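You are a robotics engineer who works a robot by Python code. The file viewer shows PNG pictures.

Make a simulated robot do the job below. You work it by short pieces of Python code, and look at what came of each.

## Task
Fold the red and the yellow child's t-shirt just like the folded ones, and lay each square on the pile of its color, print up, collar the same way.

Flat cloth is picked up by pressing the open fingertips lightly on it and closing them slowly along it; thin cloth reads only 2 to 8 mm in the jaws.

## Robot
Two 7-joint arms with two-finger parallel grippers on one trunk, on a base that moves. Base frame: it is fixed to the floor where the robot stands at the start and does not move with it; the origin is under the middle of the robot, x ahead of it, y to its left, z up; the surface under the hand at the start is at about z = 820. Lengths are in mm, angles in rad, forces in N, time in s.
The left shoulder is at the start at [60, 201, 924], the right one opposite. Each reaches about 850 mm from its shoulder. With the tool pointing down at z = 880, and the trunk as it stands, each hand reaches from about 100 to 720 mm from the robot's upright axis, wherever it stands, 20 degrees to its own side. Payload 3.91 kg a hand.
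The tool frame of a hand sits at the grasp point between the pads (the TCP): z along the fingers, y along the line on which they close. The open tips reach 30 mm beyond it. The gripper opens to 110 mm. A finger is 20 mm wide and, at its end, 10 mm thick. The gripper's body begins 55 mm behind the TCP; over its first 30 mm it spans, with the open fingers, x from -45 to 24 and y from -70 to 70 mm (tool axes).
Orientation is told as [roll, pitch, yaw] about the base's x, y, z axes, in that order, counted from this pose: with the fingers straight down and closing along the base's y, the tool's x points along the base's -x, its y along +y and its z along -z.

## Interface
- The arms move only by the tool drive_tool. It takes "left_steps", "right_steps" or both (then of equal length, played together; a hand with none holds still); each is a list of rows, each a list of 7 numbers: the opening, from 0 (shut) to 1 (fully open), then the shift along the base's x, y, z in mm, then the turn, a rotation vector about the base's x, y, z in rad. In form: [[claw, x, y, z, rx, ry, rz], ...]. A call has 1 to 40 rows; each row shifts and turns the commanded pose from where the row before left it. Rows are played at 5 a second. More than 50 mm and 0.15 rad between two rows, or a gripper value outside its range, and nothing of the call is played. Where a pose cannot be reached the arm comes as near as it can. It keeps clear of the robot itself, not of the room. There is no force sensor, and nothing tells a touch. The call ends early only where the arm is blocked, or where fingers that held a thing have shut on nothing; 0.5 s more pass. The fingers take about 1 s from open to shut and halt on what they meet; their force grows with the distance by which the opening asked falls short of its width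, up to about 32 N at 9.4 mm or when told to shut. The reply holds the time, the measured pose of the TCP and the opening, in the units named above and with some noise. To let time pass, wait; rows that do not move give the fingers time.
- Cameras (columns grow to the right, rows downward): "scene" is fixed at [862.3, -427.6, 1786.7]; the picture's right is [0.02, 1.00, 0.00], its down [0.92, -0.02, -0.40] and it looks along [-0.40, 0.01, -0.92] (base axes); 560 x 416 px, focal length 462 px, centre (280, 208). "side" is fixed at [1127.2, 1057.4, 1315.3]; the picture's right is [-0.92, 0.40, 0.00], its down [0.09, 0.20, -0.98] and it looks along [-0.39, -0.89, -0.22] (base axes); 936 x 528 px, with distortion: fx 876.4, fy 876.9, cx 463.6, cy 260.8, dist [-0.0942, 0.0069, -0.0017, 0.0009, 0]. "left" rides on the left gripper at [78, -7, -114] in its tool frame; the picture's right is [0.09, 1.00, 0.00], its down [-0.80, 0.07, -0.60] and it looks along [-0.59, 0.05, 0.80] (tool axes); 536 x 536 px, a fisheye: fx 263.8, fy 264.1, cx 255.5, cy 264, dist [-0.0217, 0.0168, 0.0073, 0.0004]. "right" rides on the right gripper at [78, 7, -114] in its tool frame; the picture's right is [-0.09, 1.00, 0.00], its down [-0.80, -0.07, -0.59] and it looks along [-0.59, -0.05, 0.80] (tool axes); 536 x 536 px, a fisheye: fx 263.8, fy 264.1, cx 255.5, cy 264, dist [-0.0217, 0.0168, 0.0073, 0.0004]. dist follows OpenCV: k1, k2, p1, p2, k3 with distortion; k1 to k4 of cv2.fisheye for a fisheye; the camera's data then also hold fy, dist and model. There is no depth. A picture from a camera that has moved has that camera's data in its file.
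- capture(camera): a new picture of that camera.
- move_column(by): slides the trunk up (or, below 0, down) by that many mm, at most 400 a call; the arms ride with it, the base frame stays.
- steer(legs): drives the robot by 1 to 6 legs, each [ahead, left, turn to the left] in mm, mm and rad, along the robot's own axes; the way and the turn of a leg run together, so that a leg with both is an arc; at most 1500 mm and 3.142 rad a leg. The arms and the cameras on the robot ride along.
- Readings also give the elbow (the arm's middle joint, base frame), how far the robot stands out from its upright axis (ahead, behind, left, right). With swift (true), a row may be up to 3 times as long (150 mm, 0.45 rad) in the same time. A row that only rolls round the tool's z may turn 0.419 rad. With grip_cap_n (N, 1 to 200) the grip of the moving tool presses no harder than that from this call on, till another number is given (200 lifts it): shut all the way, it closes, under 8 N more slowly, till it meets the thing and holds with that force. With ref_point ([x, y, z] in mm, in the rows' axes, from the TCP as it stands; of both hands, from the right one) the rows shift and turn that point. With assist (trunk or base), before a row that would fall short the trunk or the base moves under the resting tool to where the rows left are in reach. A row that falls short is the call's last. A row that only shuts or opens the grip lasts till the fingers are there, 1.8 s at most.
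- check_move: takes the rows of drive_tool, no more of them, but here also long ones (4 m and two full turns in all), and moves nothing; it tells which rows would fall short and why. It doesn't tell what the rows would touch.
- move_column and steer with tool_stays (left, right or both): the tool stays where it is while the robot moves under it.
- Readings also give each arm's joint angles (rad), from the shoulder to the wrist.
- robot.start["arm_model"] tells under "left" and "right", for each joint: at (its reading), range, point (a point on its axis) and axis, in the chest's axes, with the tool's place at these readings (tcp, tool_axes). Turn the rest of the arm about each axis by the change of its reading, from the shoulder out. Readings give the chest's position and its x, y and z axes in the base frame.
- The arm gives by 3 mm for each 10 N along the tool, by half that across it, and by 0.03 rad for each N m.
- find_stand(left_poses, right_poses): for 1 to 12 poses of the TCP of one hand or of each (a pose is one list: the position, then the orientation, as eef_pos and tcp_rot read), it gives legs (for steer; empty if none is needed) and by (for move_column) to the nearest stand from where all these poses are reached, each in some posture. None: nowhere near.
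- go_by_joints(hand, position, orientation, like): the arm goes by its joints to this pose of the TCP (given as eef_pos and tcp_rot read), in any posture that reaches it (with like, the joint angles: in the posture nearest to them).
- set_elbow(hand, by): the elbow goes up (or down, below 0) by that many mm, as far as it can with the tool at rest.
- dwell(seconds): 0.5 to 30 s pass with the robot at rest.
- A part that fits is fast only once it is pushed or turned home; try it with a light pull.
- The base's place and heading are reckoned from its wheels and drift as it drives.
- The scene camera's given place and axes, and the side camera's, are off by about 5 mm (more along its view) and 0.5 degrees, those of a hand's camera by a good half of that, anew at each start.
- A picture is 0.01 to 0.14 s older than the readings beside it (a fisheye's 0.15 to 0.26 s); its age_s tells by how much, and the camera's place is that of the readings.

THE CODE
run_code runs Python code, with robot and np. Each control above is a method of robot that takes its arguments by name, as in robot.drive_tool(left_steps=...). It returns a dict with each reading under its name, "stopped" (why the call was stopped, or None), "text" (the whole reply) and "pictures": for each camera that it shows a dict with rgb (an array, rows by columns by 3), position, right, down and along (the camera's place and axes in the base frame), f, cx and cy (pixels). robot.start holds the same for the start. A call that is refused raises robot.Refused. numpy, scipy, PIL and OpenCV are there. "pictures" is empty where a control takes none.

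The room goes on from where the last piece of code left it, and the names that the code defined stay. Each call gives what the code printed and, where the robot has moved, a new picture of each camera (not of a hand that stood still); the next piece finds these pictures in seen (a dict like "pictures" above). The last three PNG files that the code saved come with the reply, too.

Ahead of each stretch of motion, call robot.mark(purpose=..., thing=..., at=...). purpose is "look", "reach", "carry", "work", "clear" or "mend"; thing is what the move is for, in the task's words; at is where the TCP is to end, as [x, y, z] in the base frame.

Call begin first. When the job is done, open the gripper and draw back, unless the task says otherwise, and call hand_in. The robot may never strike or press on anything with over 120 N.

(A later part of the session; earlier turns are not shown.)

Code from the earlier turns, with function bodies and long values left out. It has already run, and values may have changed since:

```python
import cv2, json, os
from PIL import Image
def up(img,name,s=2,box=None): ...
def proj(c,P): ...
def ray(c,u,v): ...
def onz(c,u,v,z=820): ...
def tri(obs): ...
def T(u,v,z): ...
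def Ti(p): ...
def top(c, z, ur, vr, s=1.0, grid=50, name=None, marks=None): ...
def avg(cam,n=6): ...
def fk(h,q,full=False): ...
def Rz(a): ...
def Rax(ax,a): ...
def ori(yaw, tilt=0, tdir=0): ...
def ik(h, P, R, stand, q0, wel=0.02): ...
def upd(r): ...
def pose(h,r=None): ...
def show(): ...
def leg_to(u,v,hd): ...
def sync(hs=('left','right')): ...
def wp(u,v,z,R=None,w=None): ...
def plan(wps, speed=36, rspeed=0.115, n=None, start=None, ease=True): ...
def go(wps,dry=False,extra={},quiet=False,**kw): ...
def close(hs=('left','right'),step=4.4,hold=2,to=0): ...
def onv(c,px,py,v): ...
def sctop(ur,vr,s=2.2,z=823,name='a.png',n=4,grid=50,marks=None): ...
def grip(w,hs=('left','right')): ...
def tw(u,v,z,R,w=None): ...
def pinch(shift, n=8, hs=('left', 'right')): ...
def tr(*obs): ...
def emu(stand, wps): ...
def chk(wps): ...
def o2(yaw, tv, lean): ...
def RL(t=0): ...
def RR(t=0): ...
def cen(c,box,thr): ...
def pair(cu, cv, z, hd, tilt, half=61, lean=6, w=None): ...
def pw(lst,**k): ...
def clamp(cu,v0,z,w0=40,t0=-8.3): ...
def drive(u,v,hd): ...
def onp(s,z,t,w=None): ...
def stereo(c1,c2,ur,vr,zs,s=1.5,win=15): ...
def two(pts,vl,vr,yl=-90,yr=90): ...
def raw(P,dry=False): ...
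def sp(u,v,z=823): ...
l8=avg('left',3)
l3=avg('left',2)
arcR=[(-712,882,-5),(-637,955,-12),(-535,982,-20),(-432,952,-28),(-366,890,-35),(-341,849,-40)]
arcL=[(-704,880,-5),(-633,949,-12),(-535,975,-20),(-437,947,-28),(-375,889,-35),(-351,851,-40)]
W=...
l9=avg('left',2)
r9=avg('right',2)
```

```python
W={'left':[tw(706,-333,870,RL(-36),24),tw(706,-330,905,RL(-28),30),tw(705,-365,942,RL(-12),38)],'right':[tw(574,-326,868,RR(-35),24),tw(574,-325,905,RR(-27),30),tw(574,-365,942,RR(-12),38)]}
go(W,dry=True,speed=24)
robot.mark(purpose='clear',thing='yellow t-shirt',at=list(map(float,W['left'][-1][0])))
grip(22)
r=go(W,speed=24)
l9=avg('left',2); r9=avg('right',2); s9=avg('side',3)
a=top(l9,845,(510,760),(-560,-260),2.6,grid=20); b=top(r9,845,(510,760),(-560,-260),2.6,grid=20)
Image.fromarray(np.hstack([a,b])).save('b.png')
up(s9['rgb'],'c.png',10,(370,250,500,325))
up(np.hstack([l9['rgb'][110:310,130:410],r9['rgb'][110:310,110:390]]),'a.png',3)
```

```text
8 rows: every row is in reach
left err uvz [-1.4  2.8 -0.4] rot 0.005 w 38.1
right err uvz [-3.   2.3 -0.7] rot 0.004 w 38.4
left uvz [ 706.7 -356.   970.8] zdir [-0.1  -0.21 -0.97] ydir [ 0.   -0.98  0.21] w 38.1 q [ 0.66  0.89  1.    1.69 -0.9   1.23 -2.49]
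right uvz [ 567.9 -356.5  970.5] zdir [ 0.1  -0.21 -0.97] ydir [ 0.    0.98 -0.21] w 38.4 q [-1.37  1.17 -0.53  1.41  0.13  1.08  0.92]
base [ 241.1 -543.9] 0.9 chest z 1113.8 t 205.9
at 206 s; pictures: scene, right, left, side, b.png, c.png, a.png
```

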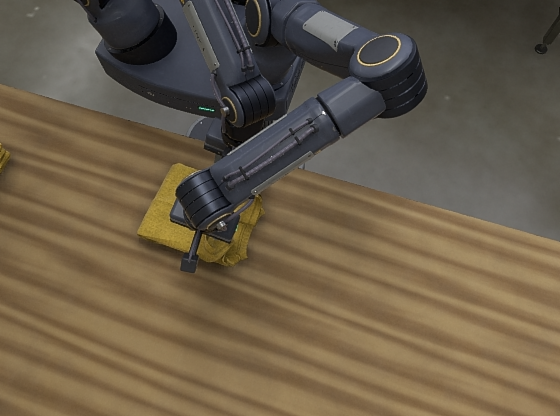

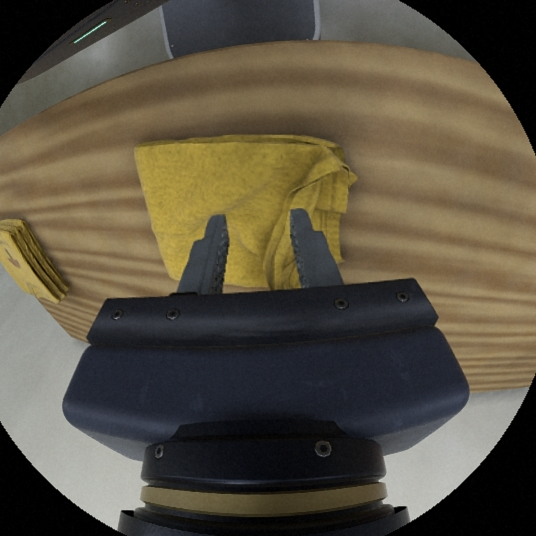

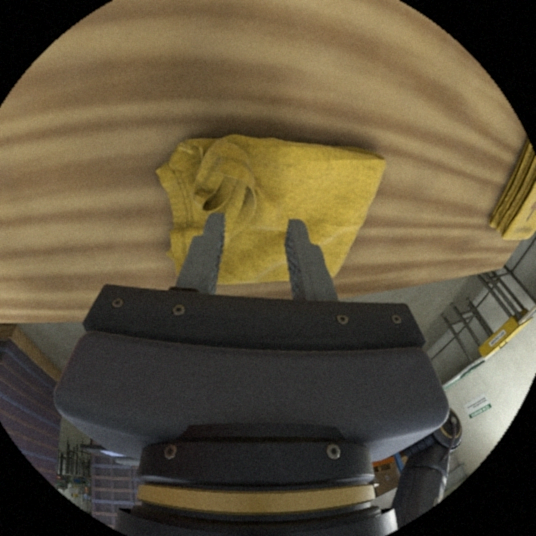

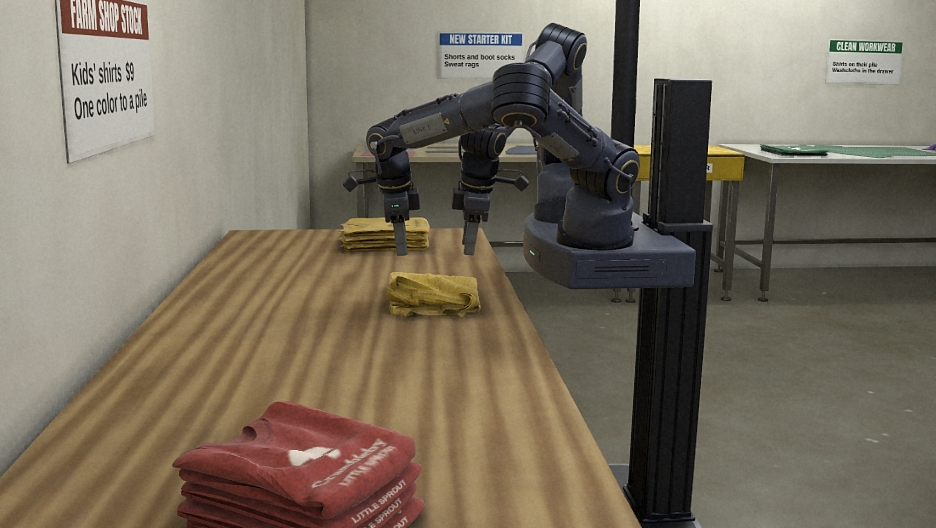

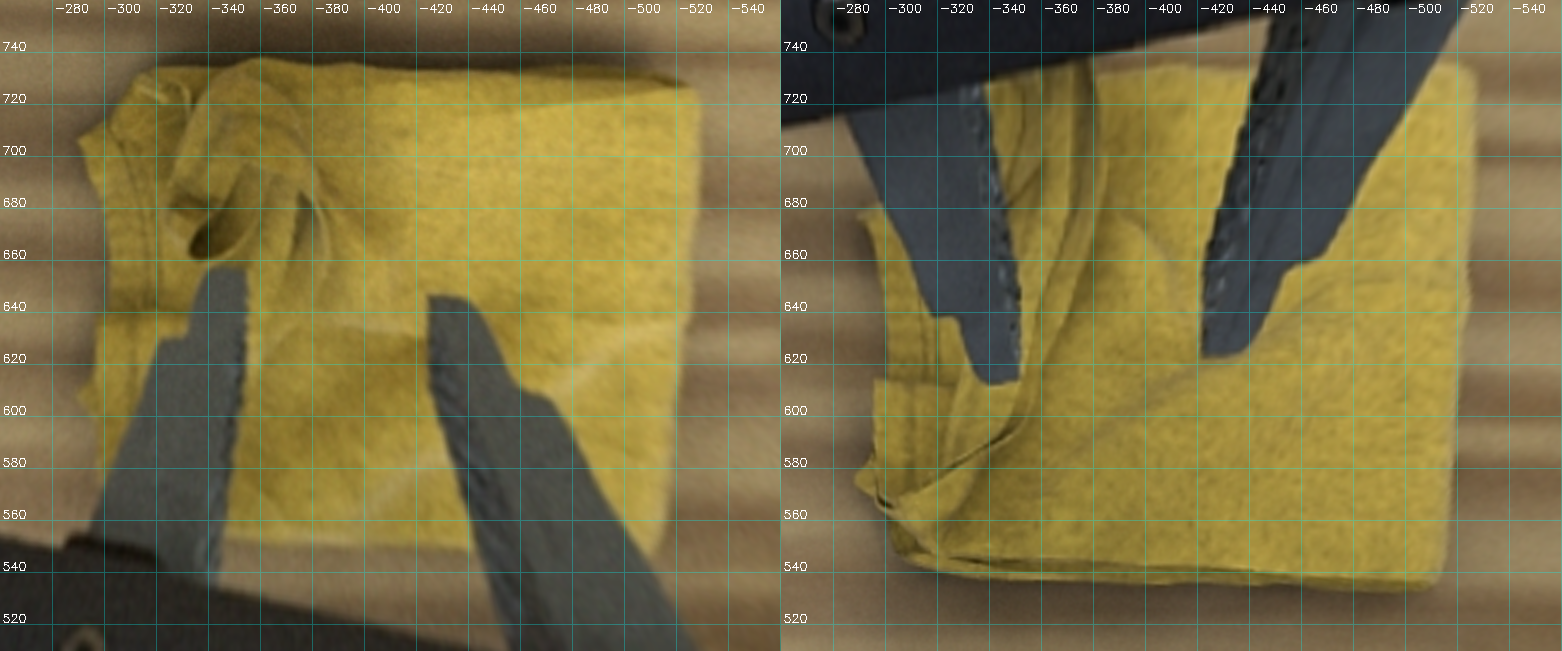

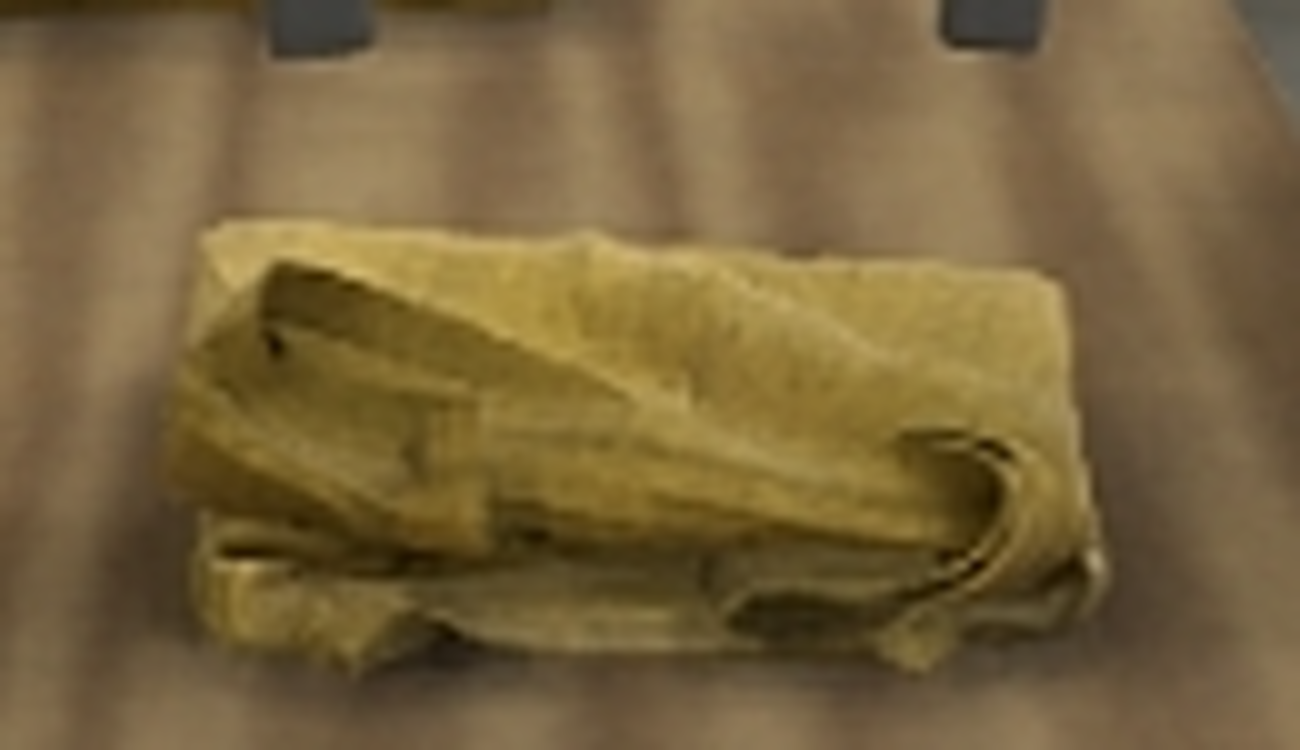

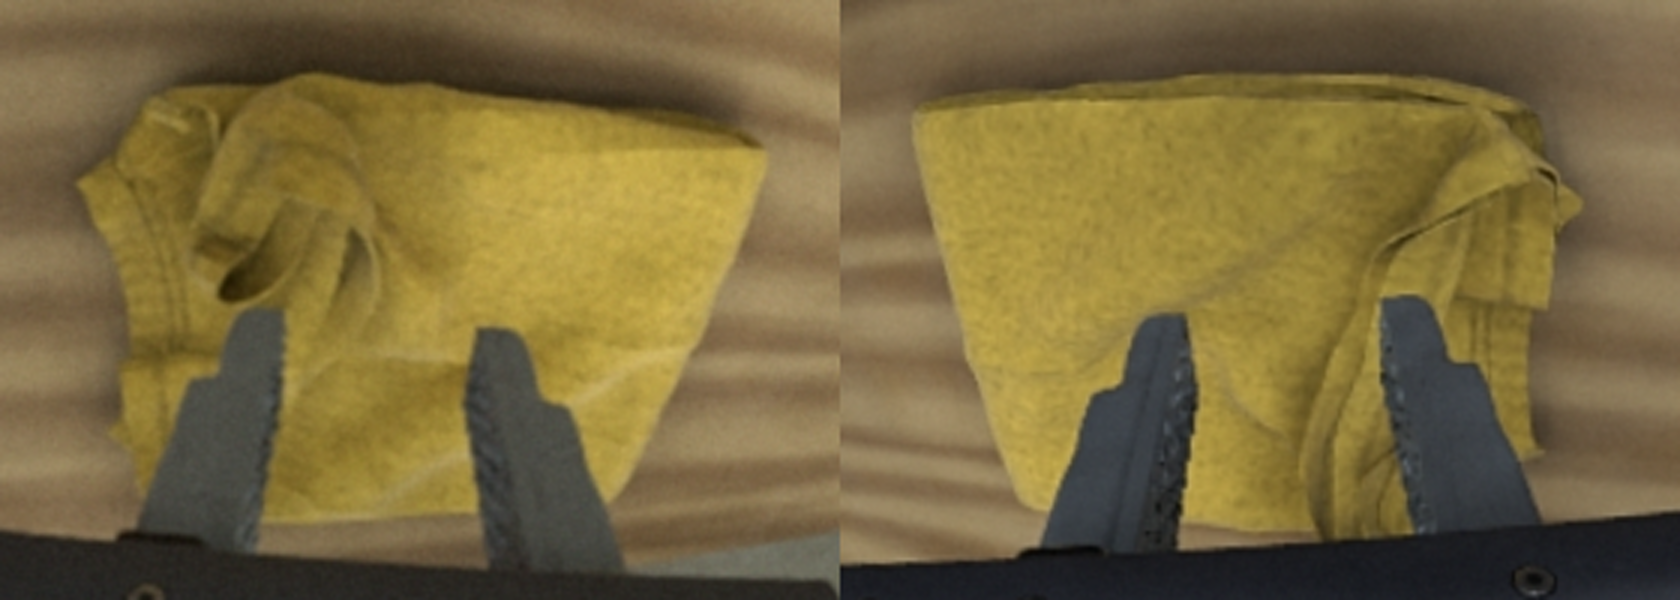

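```python
l9=avg('left',8); r9=avg('right',8)
def hp(c):
    d=dict(c); g=c['rgb'].astype(np.float32); d['rgb']=np.clip(128+4*(g-cv2.GaussianBlur(g,(0,0),4)),0,255).astype(np.uint8); return d
Z,Q=stereo(hp(l9),hp(r9),(520,760),(-540,-280),np.arange(818,900,1.5),s=1.0,win=21)
print('      ',' '.join('%5d'%v for v in range(-300,-530,-20)))
for u in range(730,530,-15):
    print(u,'  ',' '.join(('%5.0f'%Z[760-u,-280-v] if Q[760-u,-280-v]>0.4 else '    .') for v in range(-300,-530,-20)))
print('hem top far',onv(s9,370+28.5,250+26.5,-375),'near',onv(s9,370+96,250+43.5,-335),'fold far',onv(s9,392,272,-515),'fold near',onv(s9,475,277.5,-505))
```

```text
-300  -320  -340  -360  -380  -400  -420  -440  -460  -480  -500  -520
730      846   839   842   842     .   874   845   858     .   864   869   898
715        .   838     .     .     .   844     .     .     .     .     .   860
700        .     .     .     .     .     .     .     .     .     .   899   893
685      826     .     .   869   868   844     .     .     .   892   894   898
670      822   894     .   821   868   845     .     .     .   894   894   894
655      820     .     .     .   828     .   866     .     .   854   894   893
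640      820   818     .     .   832   845   868   818     .   854   896   896
625      826   824   896   875     .   870     .     .   857     .   899   868
610      830     .   869   869     .   838     .     .     .     .   845   845
595      822     .     .     .     .   851     .     .   881     .   894   874
580        .     .     .     .     .     .     .     .     .     .   894   857
565        .     .     .     .     .     .     .     .     .     .   898   856
550        .     .   852   840   840     .   839     .     .   851   899   884
535        .   840     .   833   834   834   863   864     .   870   892   836
hem top far [ 717.21 -375.    889.13] near [ 582.46 -335.    861.05] fold far [ 730.58 -515.    865.28] fold near [ 548.16 -505.    851.67]
at 206 s; pictures: none, as the robot has not moved
```

```python
pth=[(-418,905,900),(-420,864,855),(-385,856,847),(-350,851,843),(-322,849,841),(-310,868,862),(-340,915,915),(-420,935,935)]
W={'left':[tw(697,v,zl,RL(0),38) for v,zl,zr in pth],'right':[tw(586,v,zr,RR(0),38) for v,zl,zr in pth]}
go(W,dry=True,speed=20)
robot.mark(purpose='mend',thing='turned-up hem of the yellow t-shirt',at=list(map(float,W['left'][4][0])))
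r=go(W,speed=20)
l9=avg('left',2); r9=avg('right',2); s9=avg('side',3)
a=top(l9,845,(510,760),(-560,-260),2.6,grid=20); b=top(r9,845,(510,760),(-560,-260),2.6,grid=20)
Image.fromarray(np.hstack([a,b])).save('b.png')
up(s9['rgb'],'c.png',10,(370,250,500,325))
```

```text
22 rows: every row is in reach
left err uvz [-1.1  1.3 -0.2] rot 0.004 w 38.1
right err uvz [-2.6  1.3  0.2] rot 0.003 w 38.4
left uvz [ 699.  -418.7  964.6] zdir [-0.11 -0.   -0.99] ydir [ 0. -1.  0.] w 38.1 q [ 0.36  0.92  0.88  1.7  -1.    1.3  -2.21]
right uvz [ 580.3 -418.7  965. ] zdir [ 0.1  -0.   -0.99] ydir [ 0.  1. -0.] w 38.4 q [-1.27  0.96 -0.51  1.76  0.17  0.72  0.77]
base [ 241.1 -543.9] 0.9 chest z 1113.1 t 210.8
at 211 s; pictures: scene, right, left, side, b.png, c.png
```

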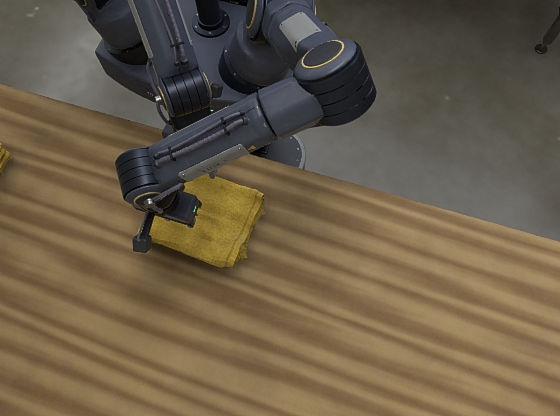

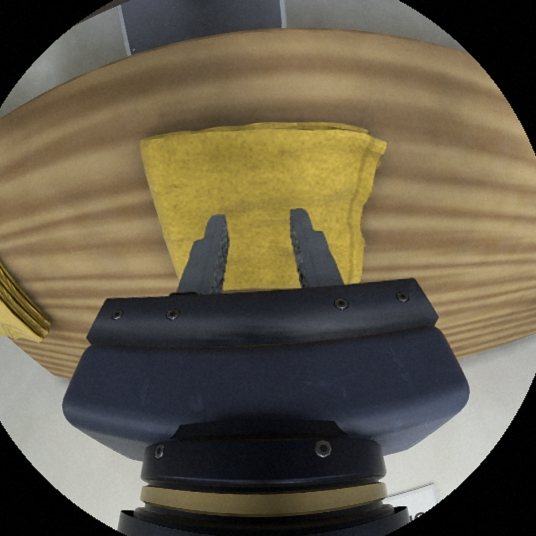

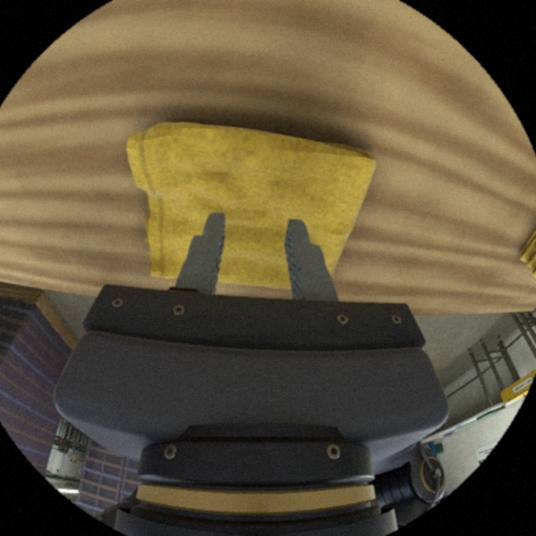

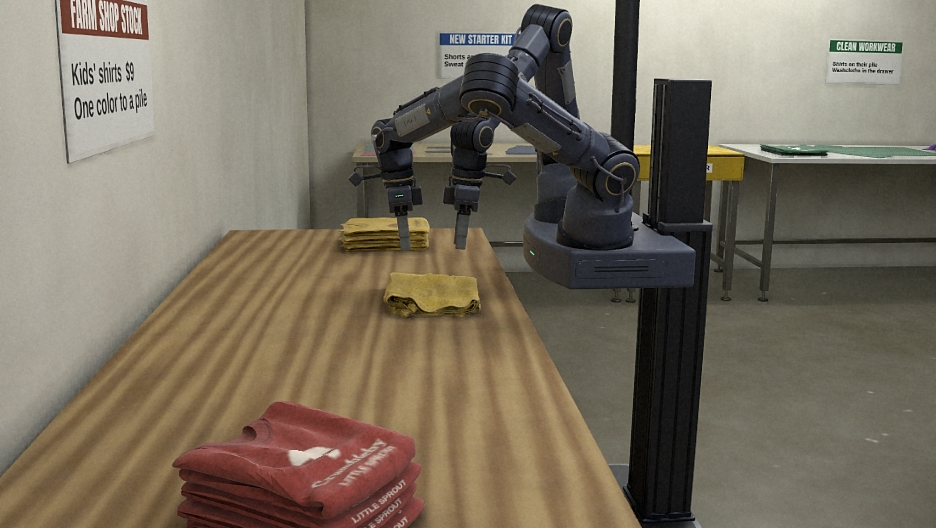

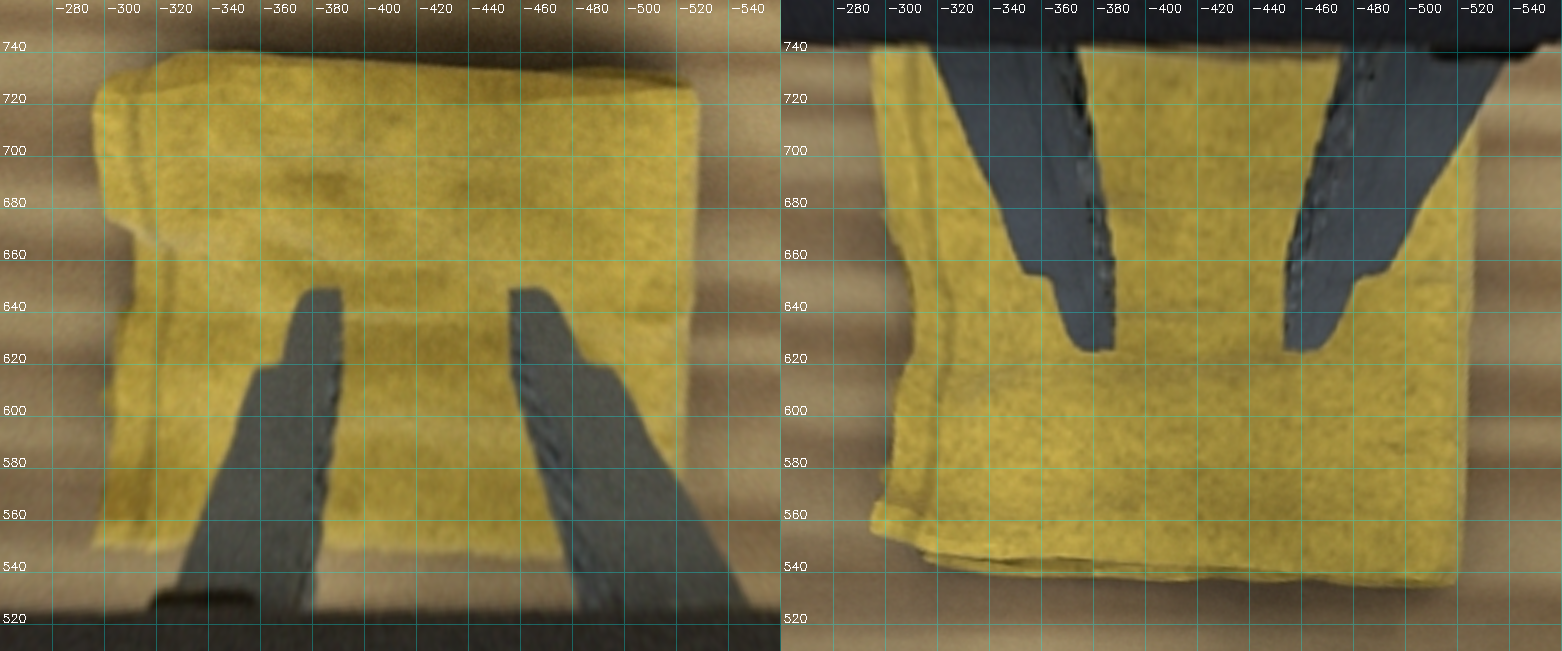

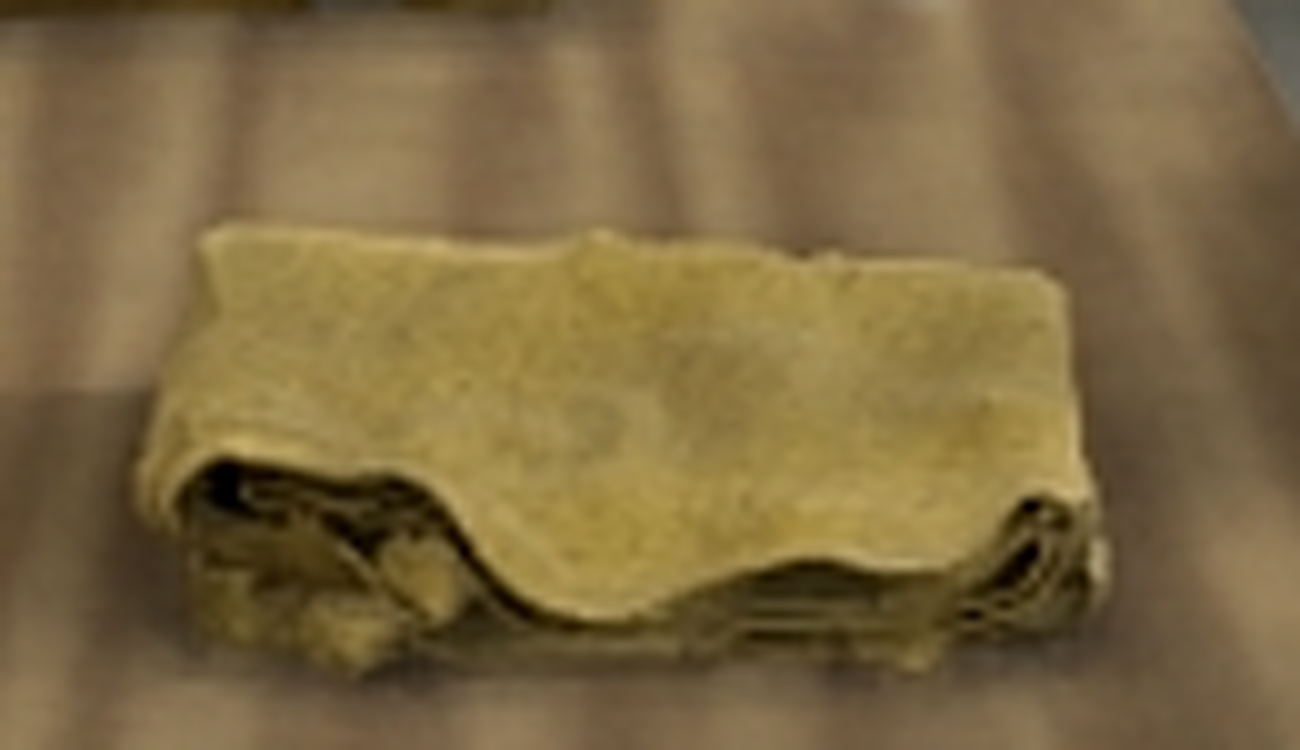

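```python
H0=-92.4
F=np.array([622,-981.]); hd=1.0
G=[(633,-480,915,H0,-4,44),(633,-512.5,870,H0,-7.7,44),(633,-512.5,823,H0,-7.7,44),(633,-497,823,H0,-19,0),(635,-440,955,H0,-8,0),(640,-380,1050,H0,0,0),(680,-420,1120,-70,10,0),(730,-520,1130,-35,15,0),(800,-660,1130,0,20,0)]
print(chk(pw(G,half=68)))
LD=[(800-50,-660-296,1130,0,20,0),onp(270,1095,36,0),onp(140,1020,44,0),onp(22,895,48,0),onp(-25,930,44,20)]
for stand in [(190,-840,0),(170,-850,0),(210,-840,0)]:
    print(stand,chk(emu(stand,pw(LD,half=68))))
W=pw([(634,-490,905,H0,-5,44),(634,-512.5,868,H0,-7.7,44),(634,-512.5,835,H0,-7.7,44)],half=68)
robot.mark(purpose='reach',thing='folded yellow t-shirt',at=list(map(float,W['left'][-1][0])))
r=go(W,speed=24,quiet=True)
r=go(pw([(634,-512.5,823,H0,-7.7,44)],half=68),n=3)
l3=avg('left',2); r3=avg('right',2)
up(np.hstack([l3['rgb'][130:330,130:390],r3['rgb'][130:330,130:390]]),'a.png',3.2)
```

```text
every row is in reach
(190, -840, 0) every row is in reach
(170, -850, 0) every row is in reach
(210, -840, 0) every row is in reach
left err uvz [-1.6  1.1  0. ] rot 0.004 w 44.2
right err uvz [-2.6  1.  -0.1] rot 0.003 w 43.2
left err uvz [-1.6  0.7  2.6] rot 0.005 w 44.2
right err uvz [-2.9  0.8  3. ] rot 0.003 w 43.2
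left uvz [ 703.3 -518.7  855.2] zdir [-0.1   0.14 -0.98] ydir [-0.04 -0.99 -0.14] w 44.2 q [ 0.04  1.27  0.68  1.51 -1.19  1.25 -2.  ]
right uvz [ 559.9 -512.7  855.6] zdir [ 0.11  0.13 -0.99] ydir [0.04 0.99 0.13] w 43.2 q [-0.92  1.01 -0.31  2.14  0.23  0.09  0.55]
base [ 241.1 -543.9] 0.9 chest z 1113.2 t 213.9
at 214 s; pictures: scene, right, left, side, a.png
```

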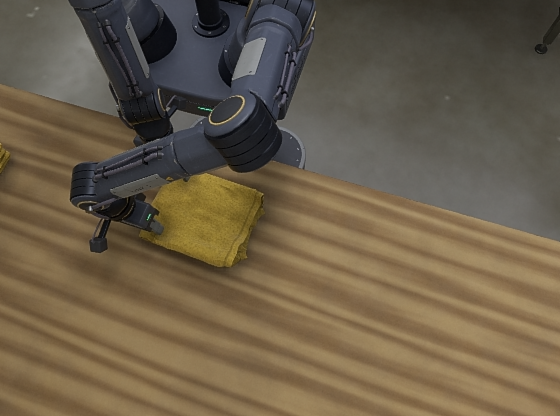

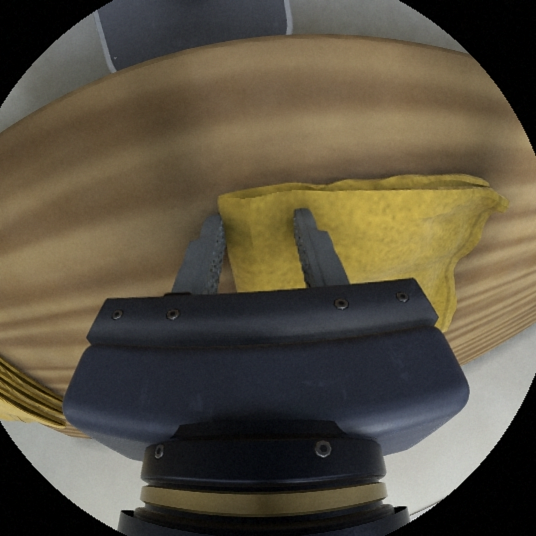

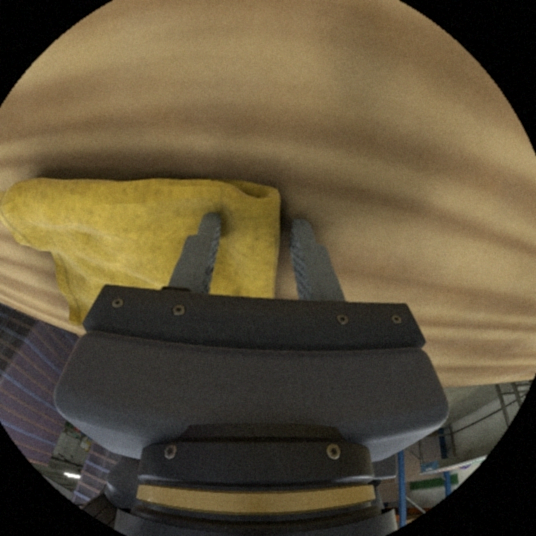

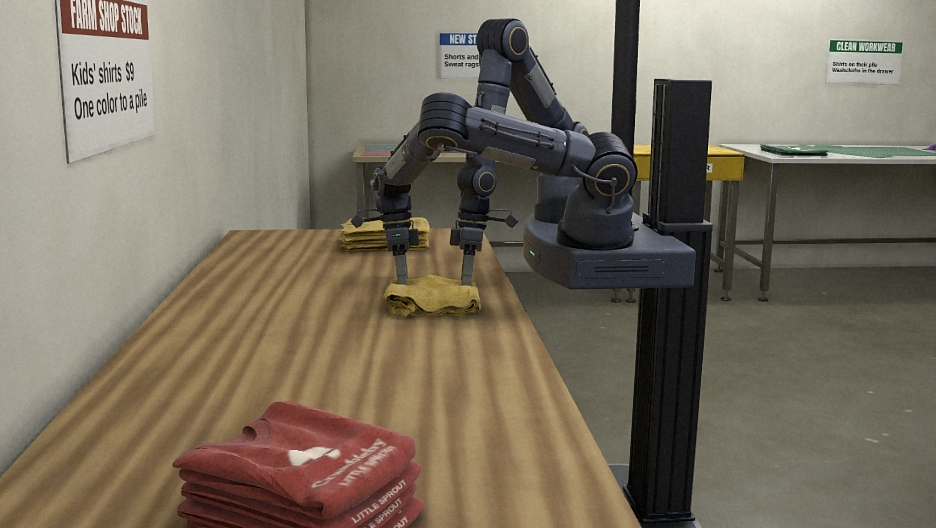

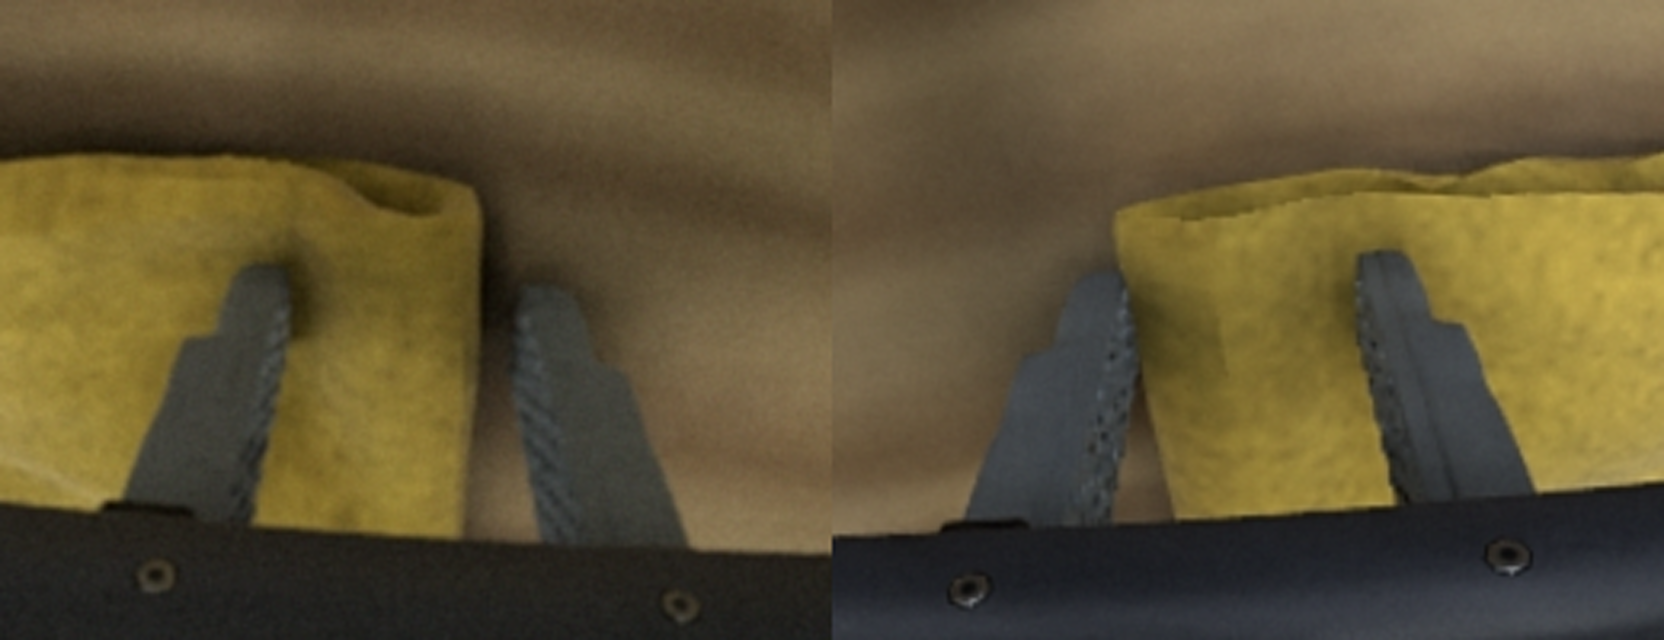

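```python
robot.mark(purpose='carry',thing='folded yellow t-shirt',at=list(map(float,T(630,-915,915))))
ws=np.linspace(44,12,9)[1:]
lst=[(634+0.042*(44-w)/2,-512.5+(44-w)/2,823,H0,-np.degrees(np.arcsin(7.2/(w+10))),w) for w in ws]
lst.append(lst[-1][:5]+(0,))
r=raw(pw(lst,half=68))
l3=avg('left',2); r3=avg('right',2)
up(np.hstack([l3['rgb'][130:330,130:390],r3['rgb'][130:330,130:390]]),'a.png',3.2)
```

```text
left uvz [ 704.2 -510.6  856.1] zdir [-0.08  0.33 -0.94] ydir [-0.04 -0.94 -0.33] w 8.0 q [-0.07  1.3   0.6   1.45 -1.2   1.38 -1.95]
right uvz [ 561.3 -503.3  854.1] zdir [ 0.12  0.33 -0.94] ydir [0.04 0.94 0.33] w 9.9 q [-0.61  0.97 -0.08  2.2   0.15 -0.13  0.48]
base [ 241.1 -543.9] 0.9 chest z 1112.8 t 216.8
at 217 s; pictures: scene, right, left, side, a.png
```

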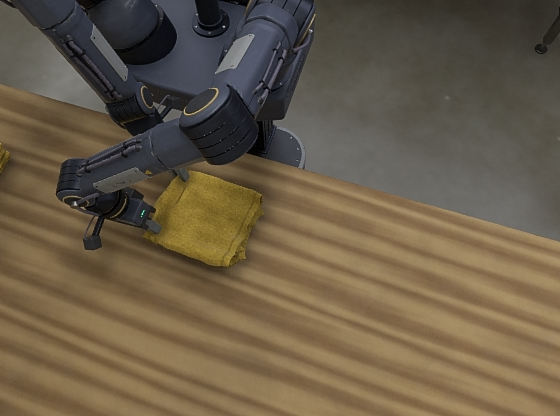

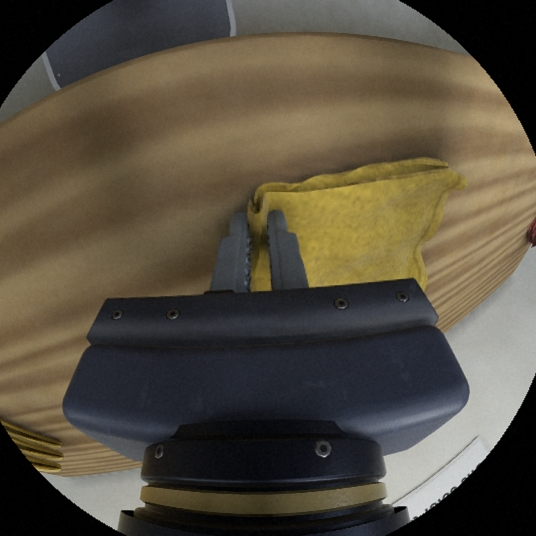

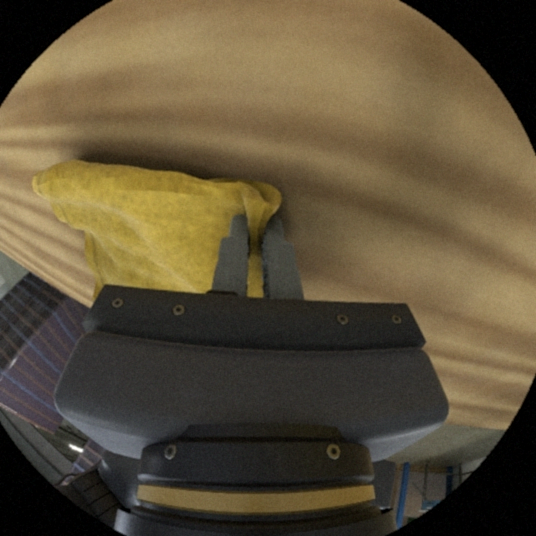

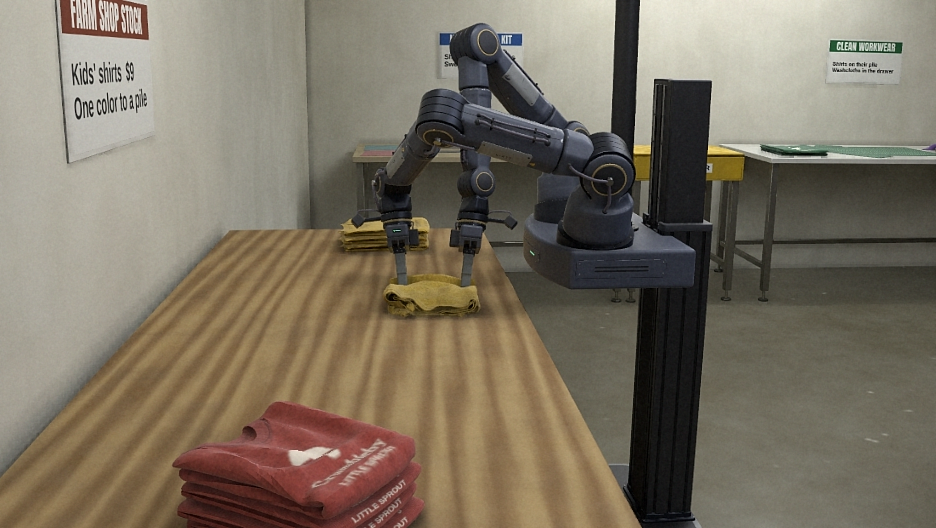

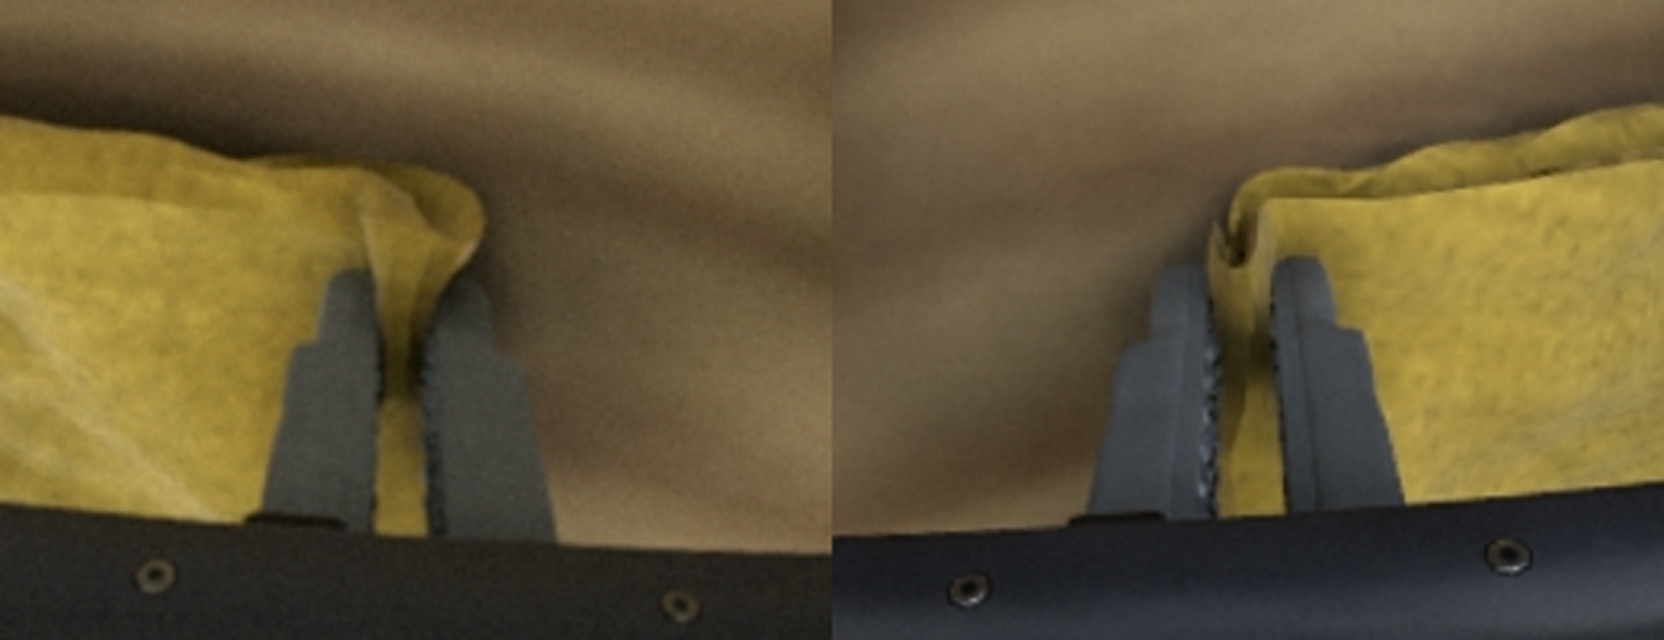

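```python
W=pw([(635,-483,875,H0,-16),(637,-438,960,H0,-8),(640,-385,1030,H0,0),(652,-372,1085,-88,5),(690,-405,1122,-72,9),(735,-470,1135,-52,13),(785,-545,1137,-32,17),(840,-620,1137,-13,21),(890,-685,1137,1,25)],half=68)
go(W,dry=True,speed=27)
r=go(W,speed=27)
s10=avg('side',3); l10=avg('left',3); r10=avg('right',3)
up(s10['rgb'],'a.png',6,(270,110,400,270))
up(np.hstack([l10['rgb'][100:330,130:390],r10['rgb'][100:330,130:390]]),'b.png',3.2)
```

```text
32 rows: every row is in reach
left err uvz [-2.3  2.  -0.5] rot 0.004 w 6.7
right err uvz [-2.7  1.8 -0.4] rot 0.007 w 8.3
left uvz [ 873.9 -612.1 1163.5] zdir [ 0.42 -0.1  -0.9 ] ydir [0.91 0.02 0.42] w 6.7 q [-0.38  0.99  0.55  0.84 -0.95  1.27 -0.77]
right uvz [ 875.9 -754.6 1163.6] zdir [ 0.42  0.11 -0.9 ] ydir [-0.9  -0.01 -0.43] w 8.3 q [-0.24  0.55 -0.25  1.2  -0.13  0.97 -1.56]
base [ 241.1 -543.9] 0.9 chest z 1113.4 t 225.1
at 226 s; pictures: scene, right, left, side, a.png, b.png
```

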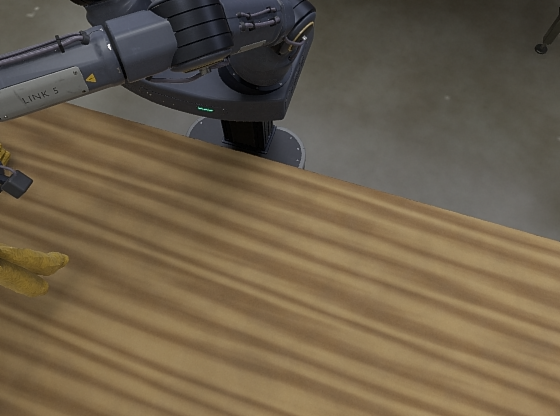

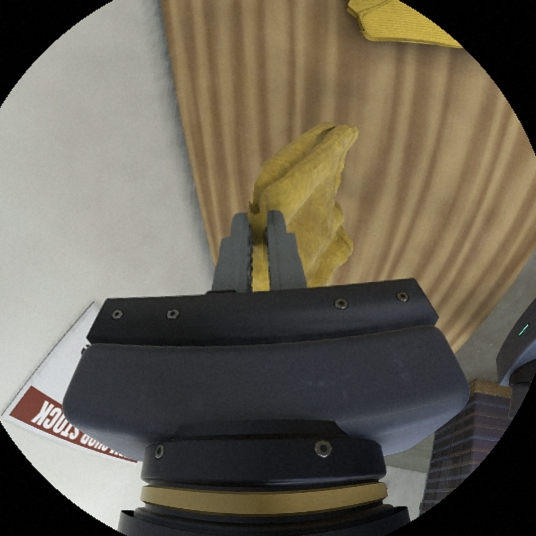

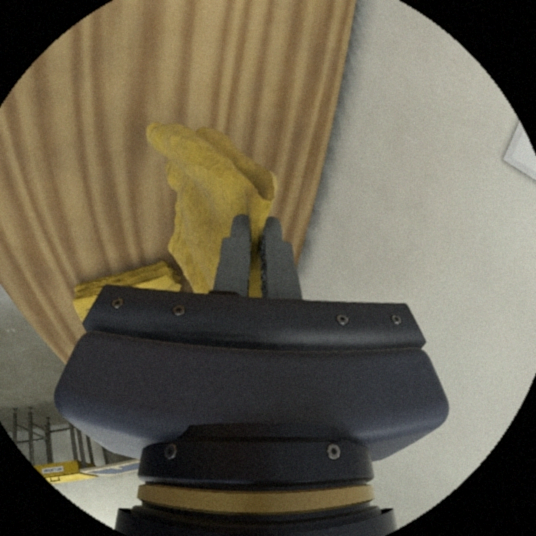

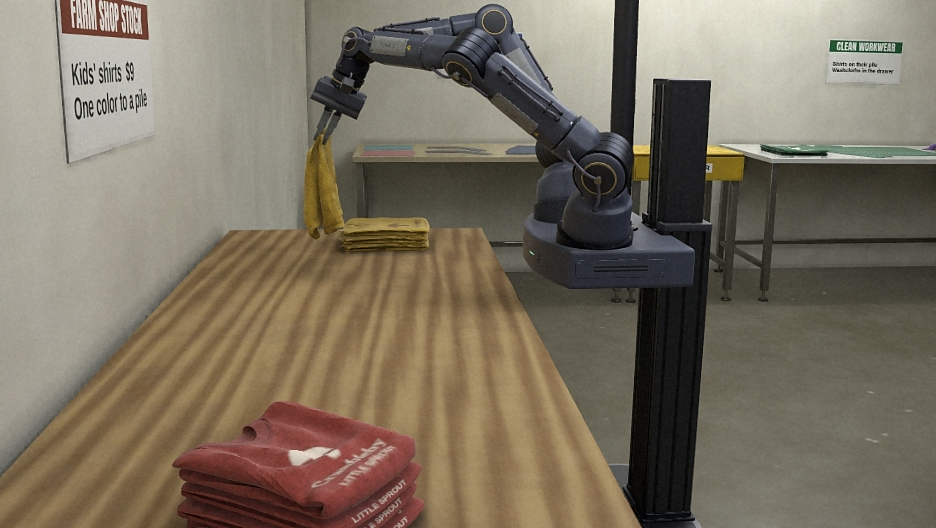

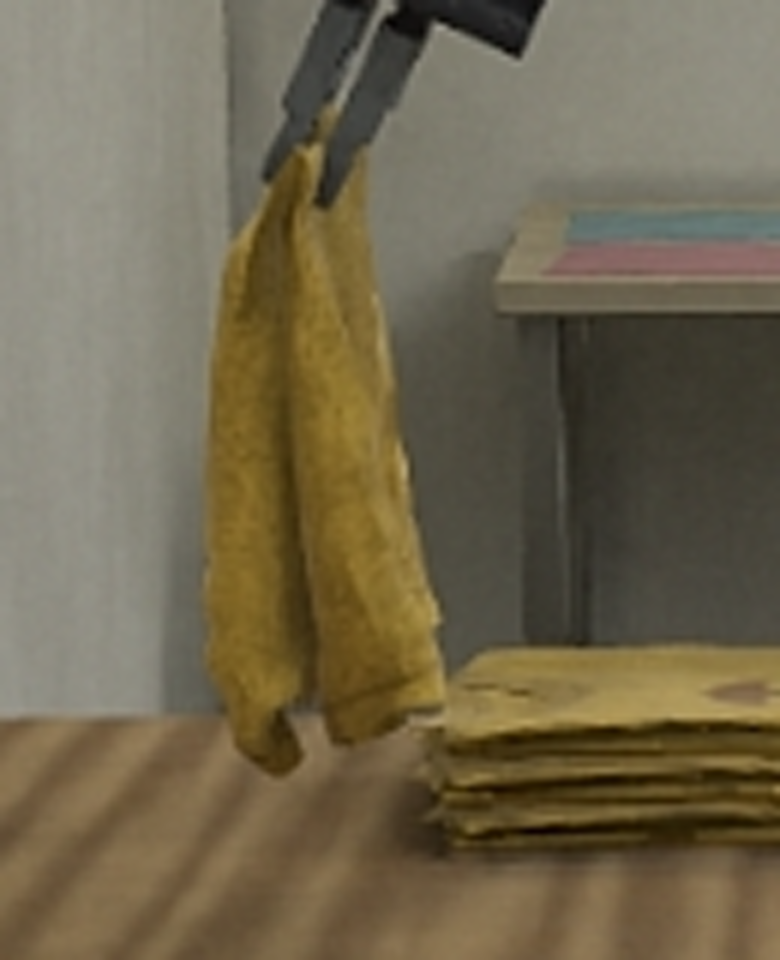

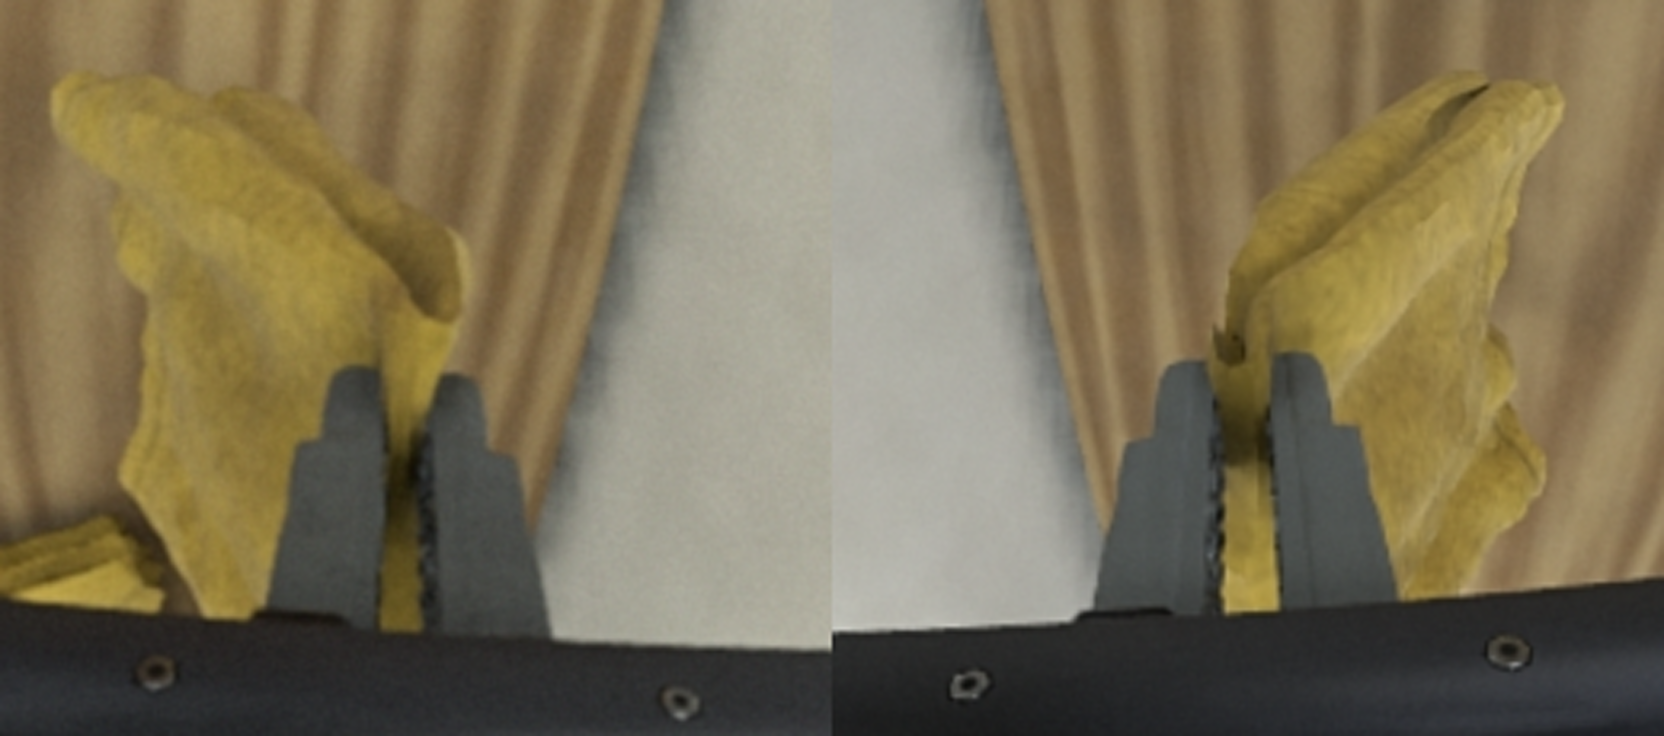

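```python
r=drive(210,-835,0)
s11=avg('side',3); l11=avg('left',3); r11=avg('right',3)
ims=[top(k,878,(580,900),(-1130,-830),2.5,grid=20) for k in (l11,r11)]
Image.fromarray(np.hstack(ims)).save('a.png')
up(s11['rgb'],'b.png',7,(300,110,450,270))
```

```text
left uvz [ 845.3 -915.8 1163.5] zdir [ 0.42 -0.1  -0.9 ] ydir [0.91 0.   0.42] w 6.7 q [-0.38  0.99  0.55  0.83 -0.95  1.27 -0.77]
right uvz [  845.  -1058.5  1163.8] zdir [ 0.42  0.1  -0.9 ] ydir [-0.91 -0.   -0.42] w 8.6 q [-0.24  0.55 -0.25  1.2  -0.13  0.97 -1.57]
base [ 213.3 -835.1] -0.2 chest z 1113.4 t 227.9
at 228 s; pictures: scene, right, left, side, a.png, b.png
```

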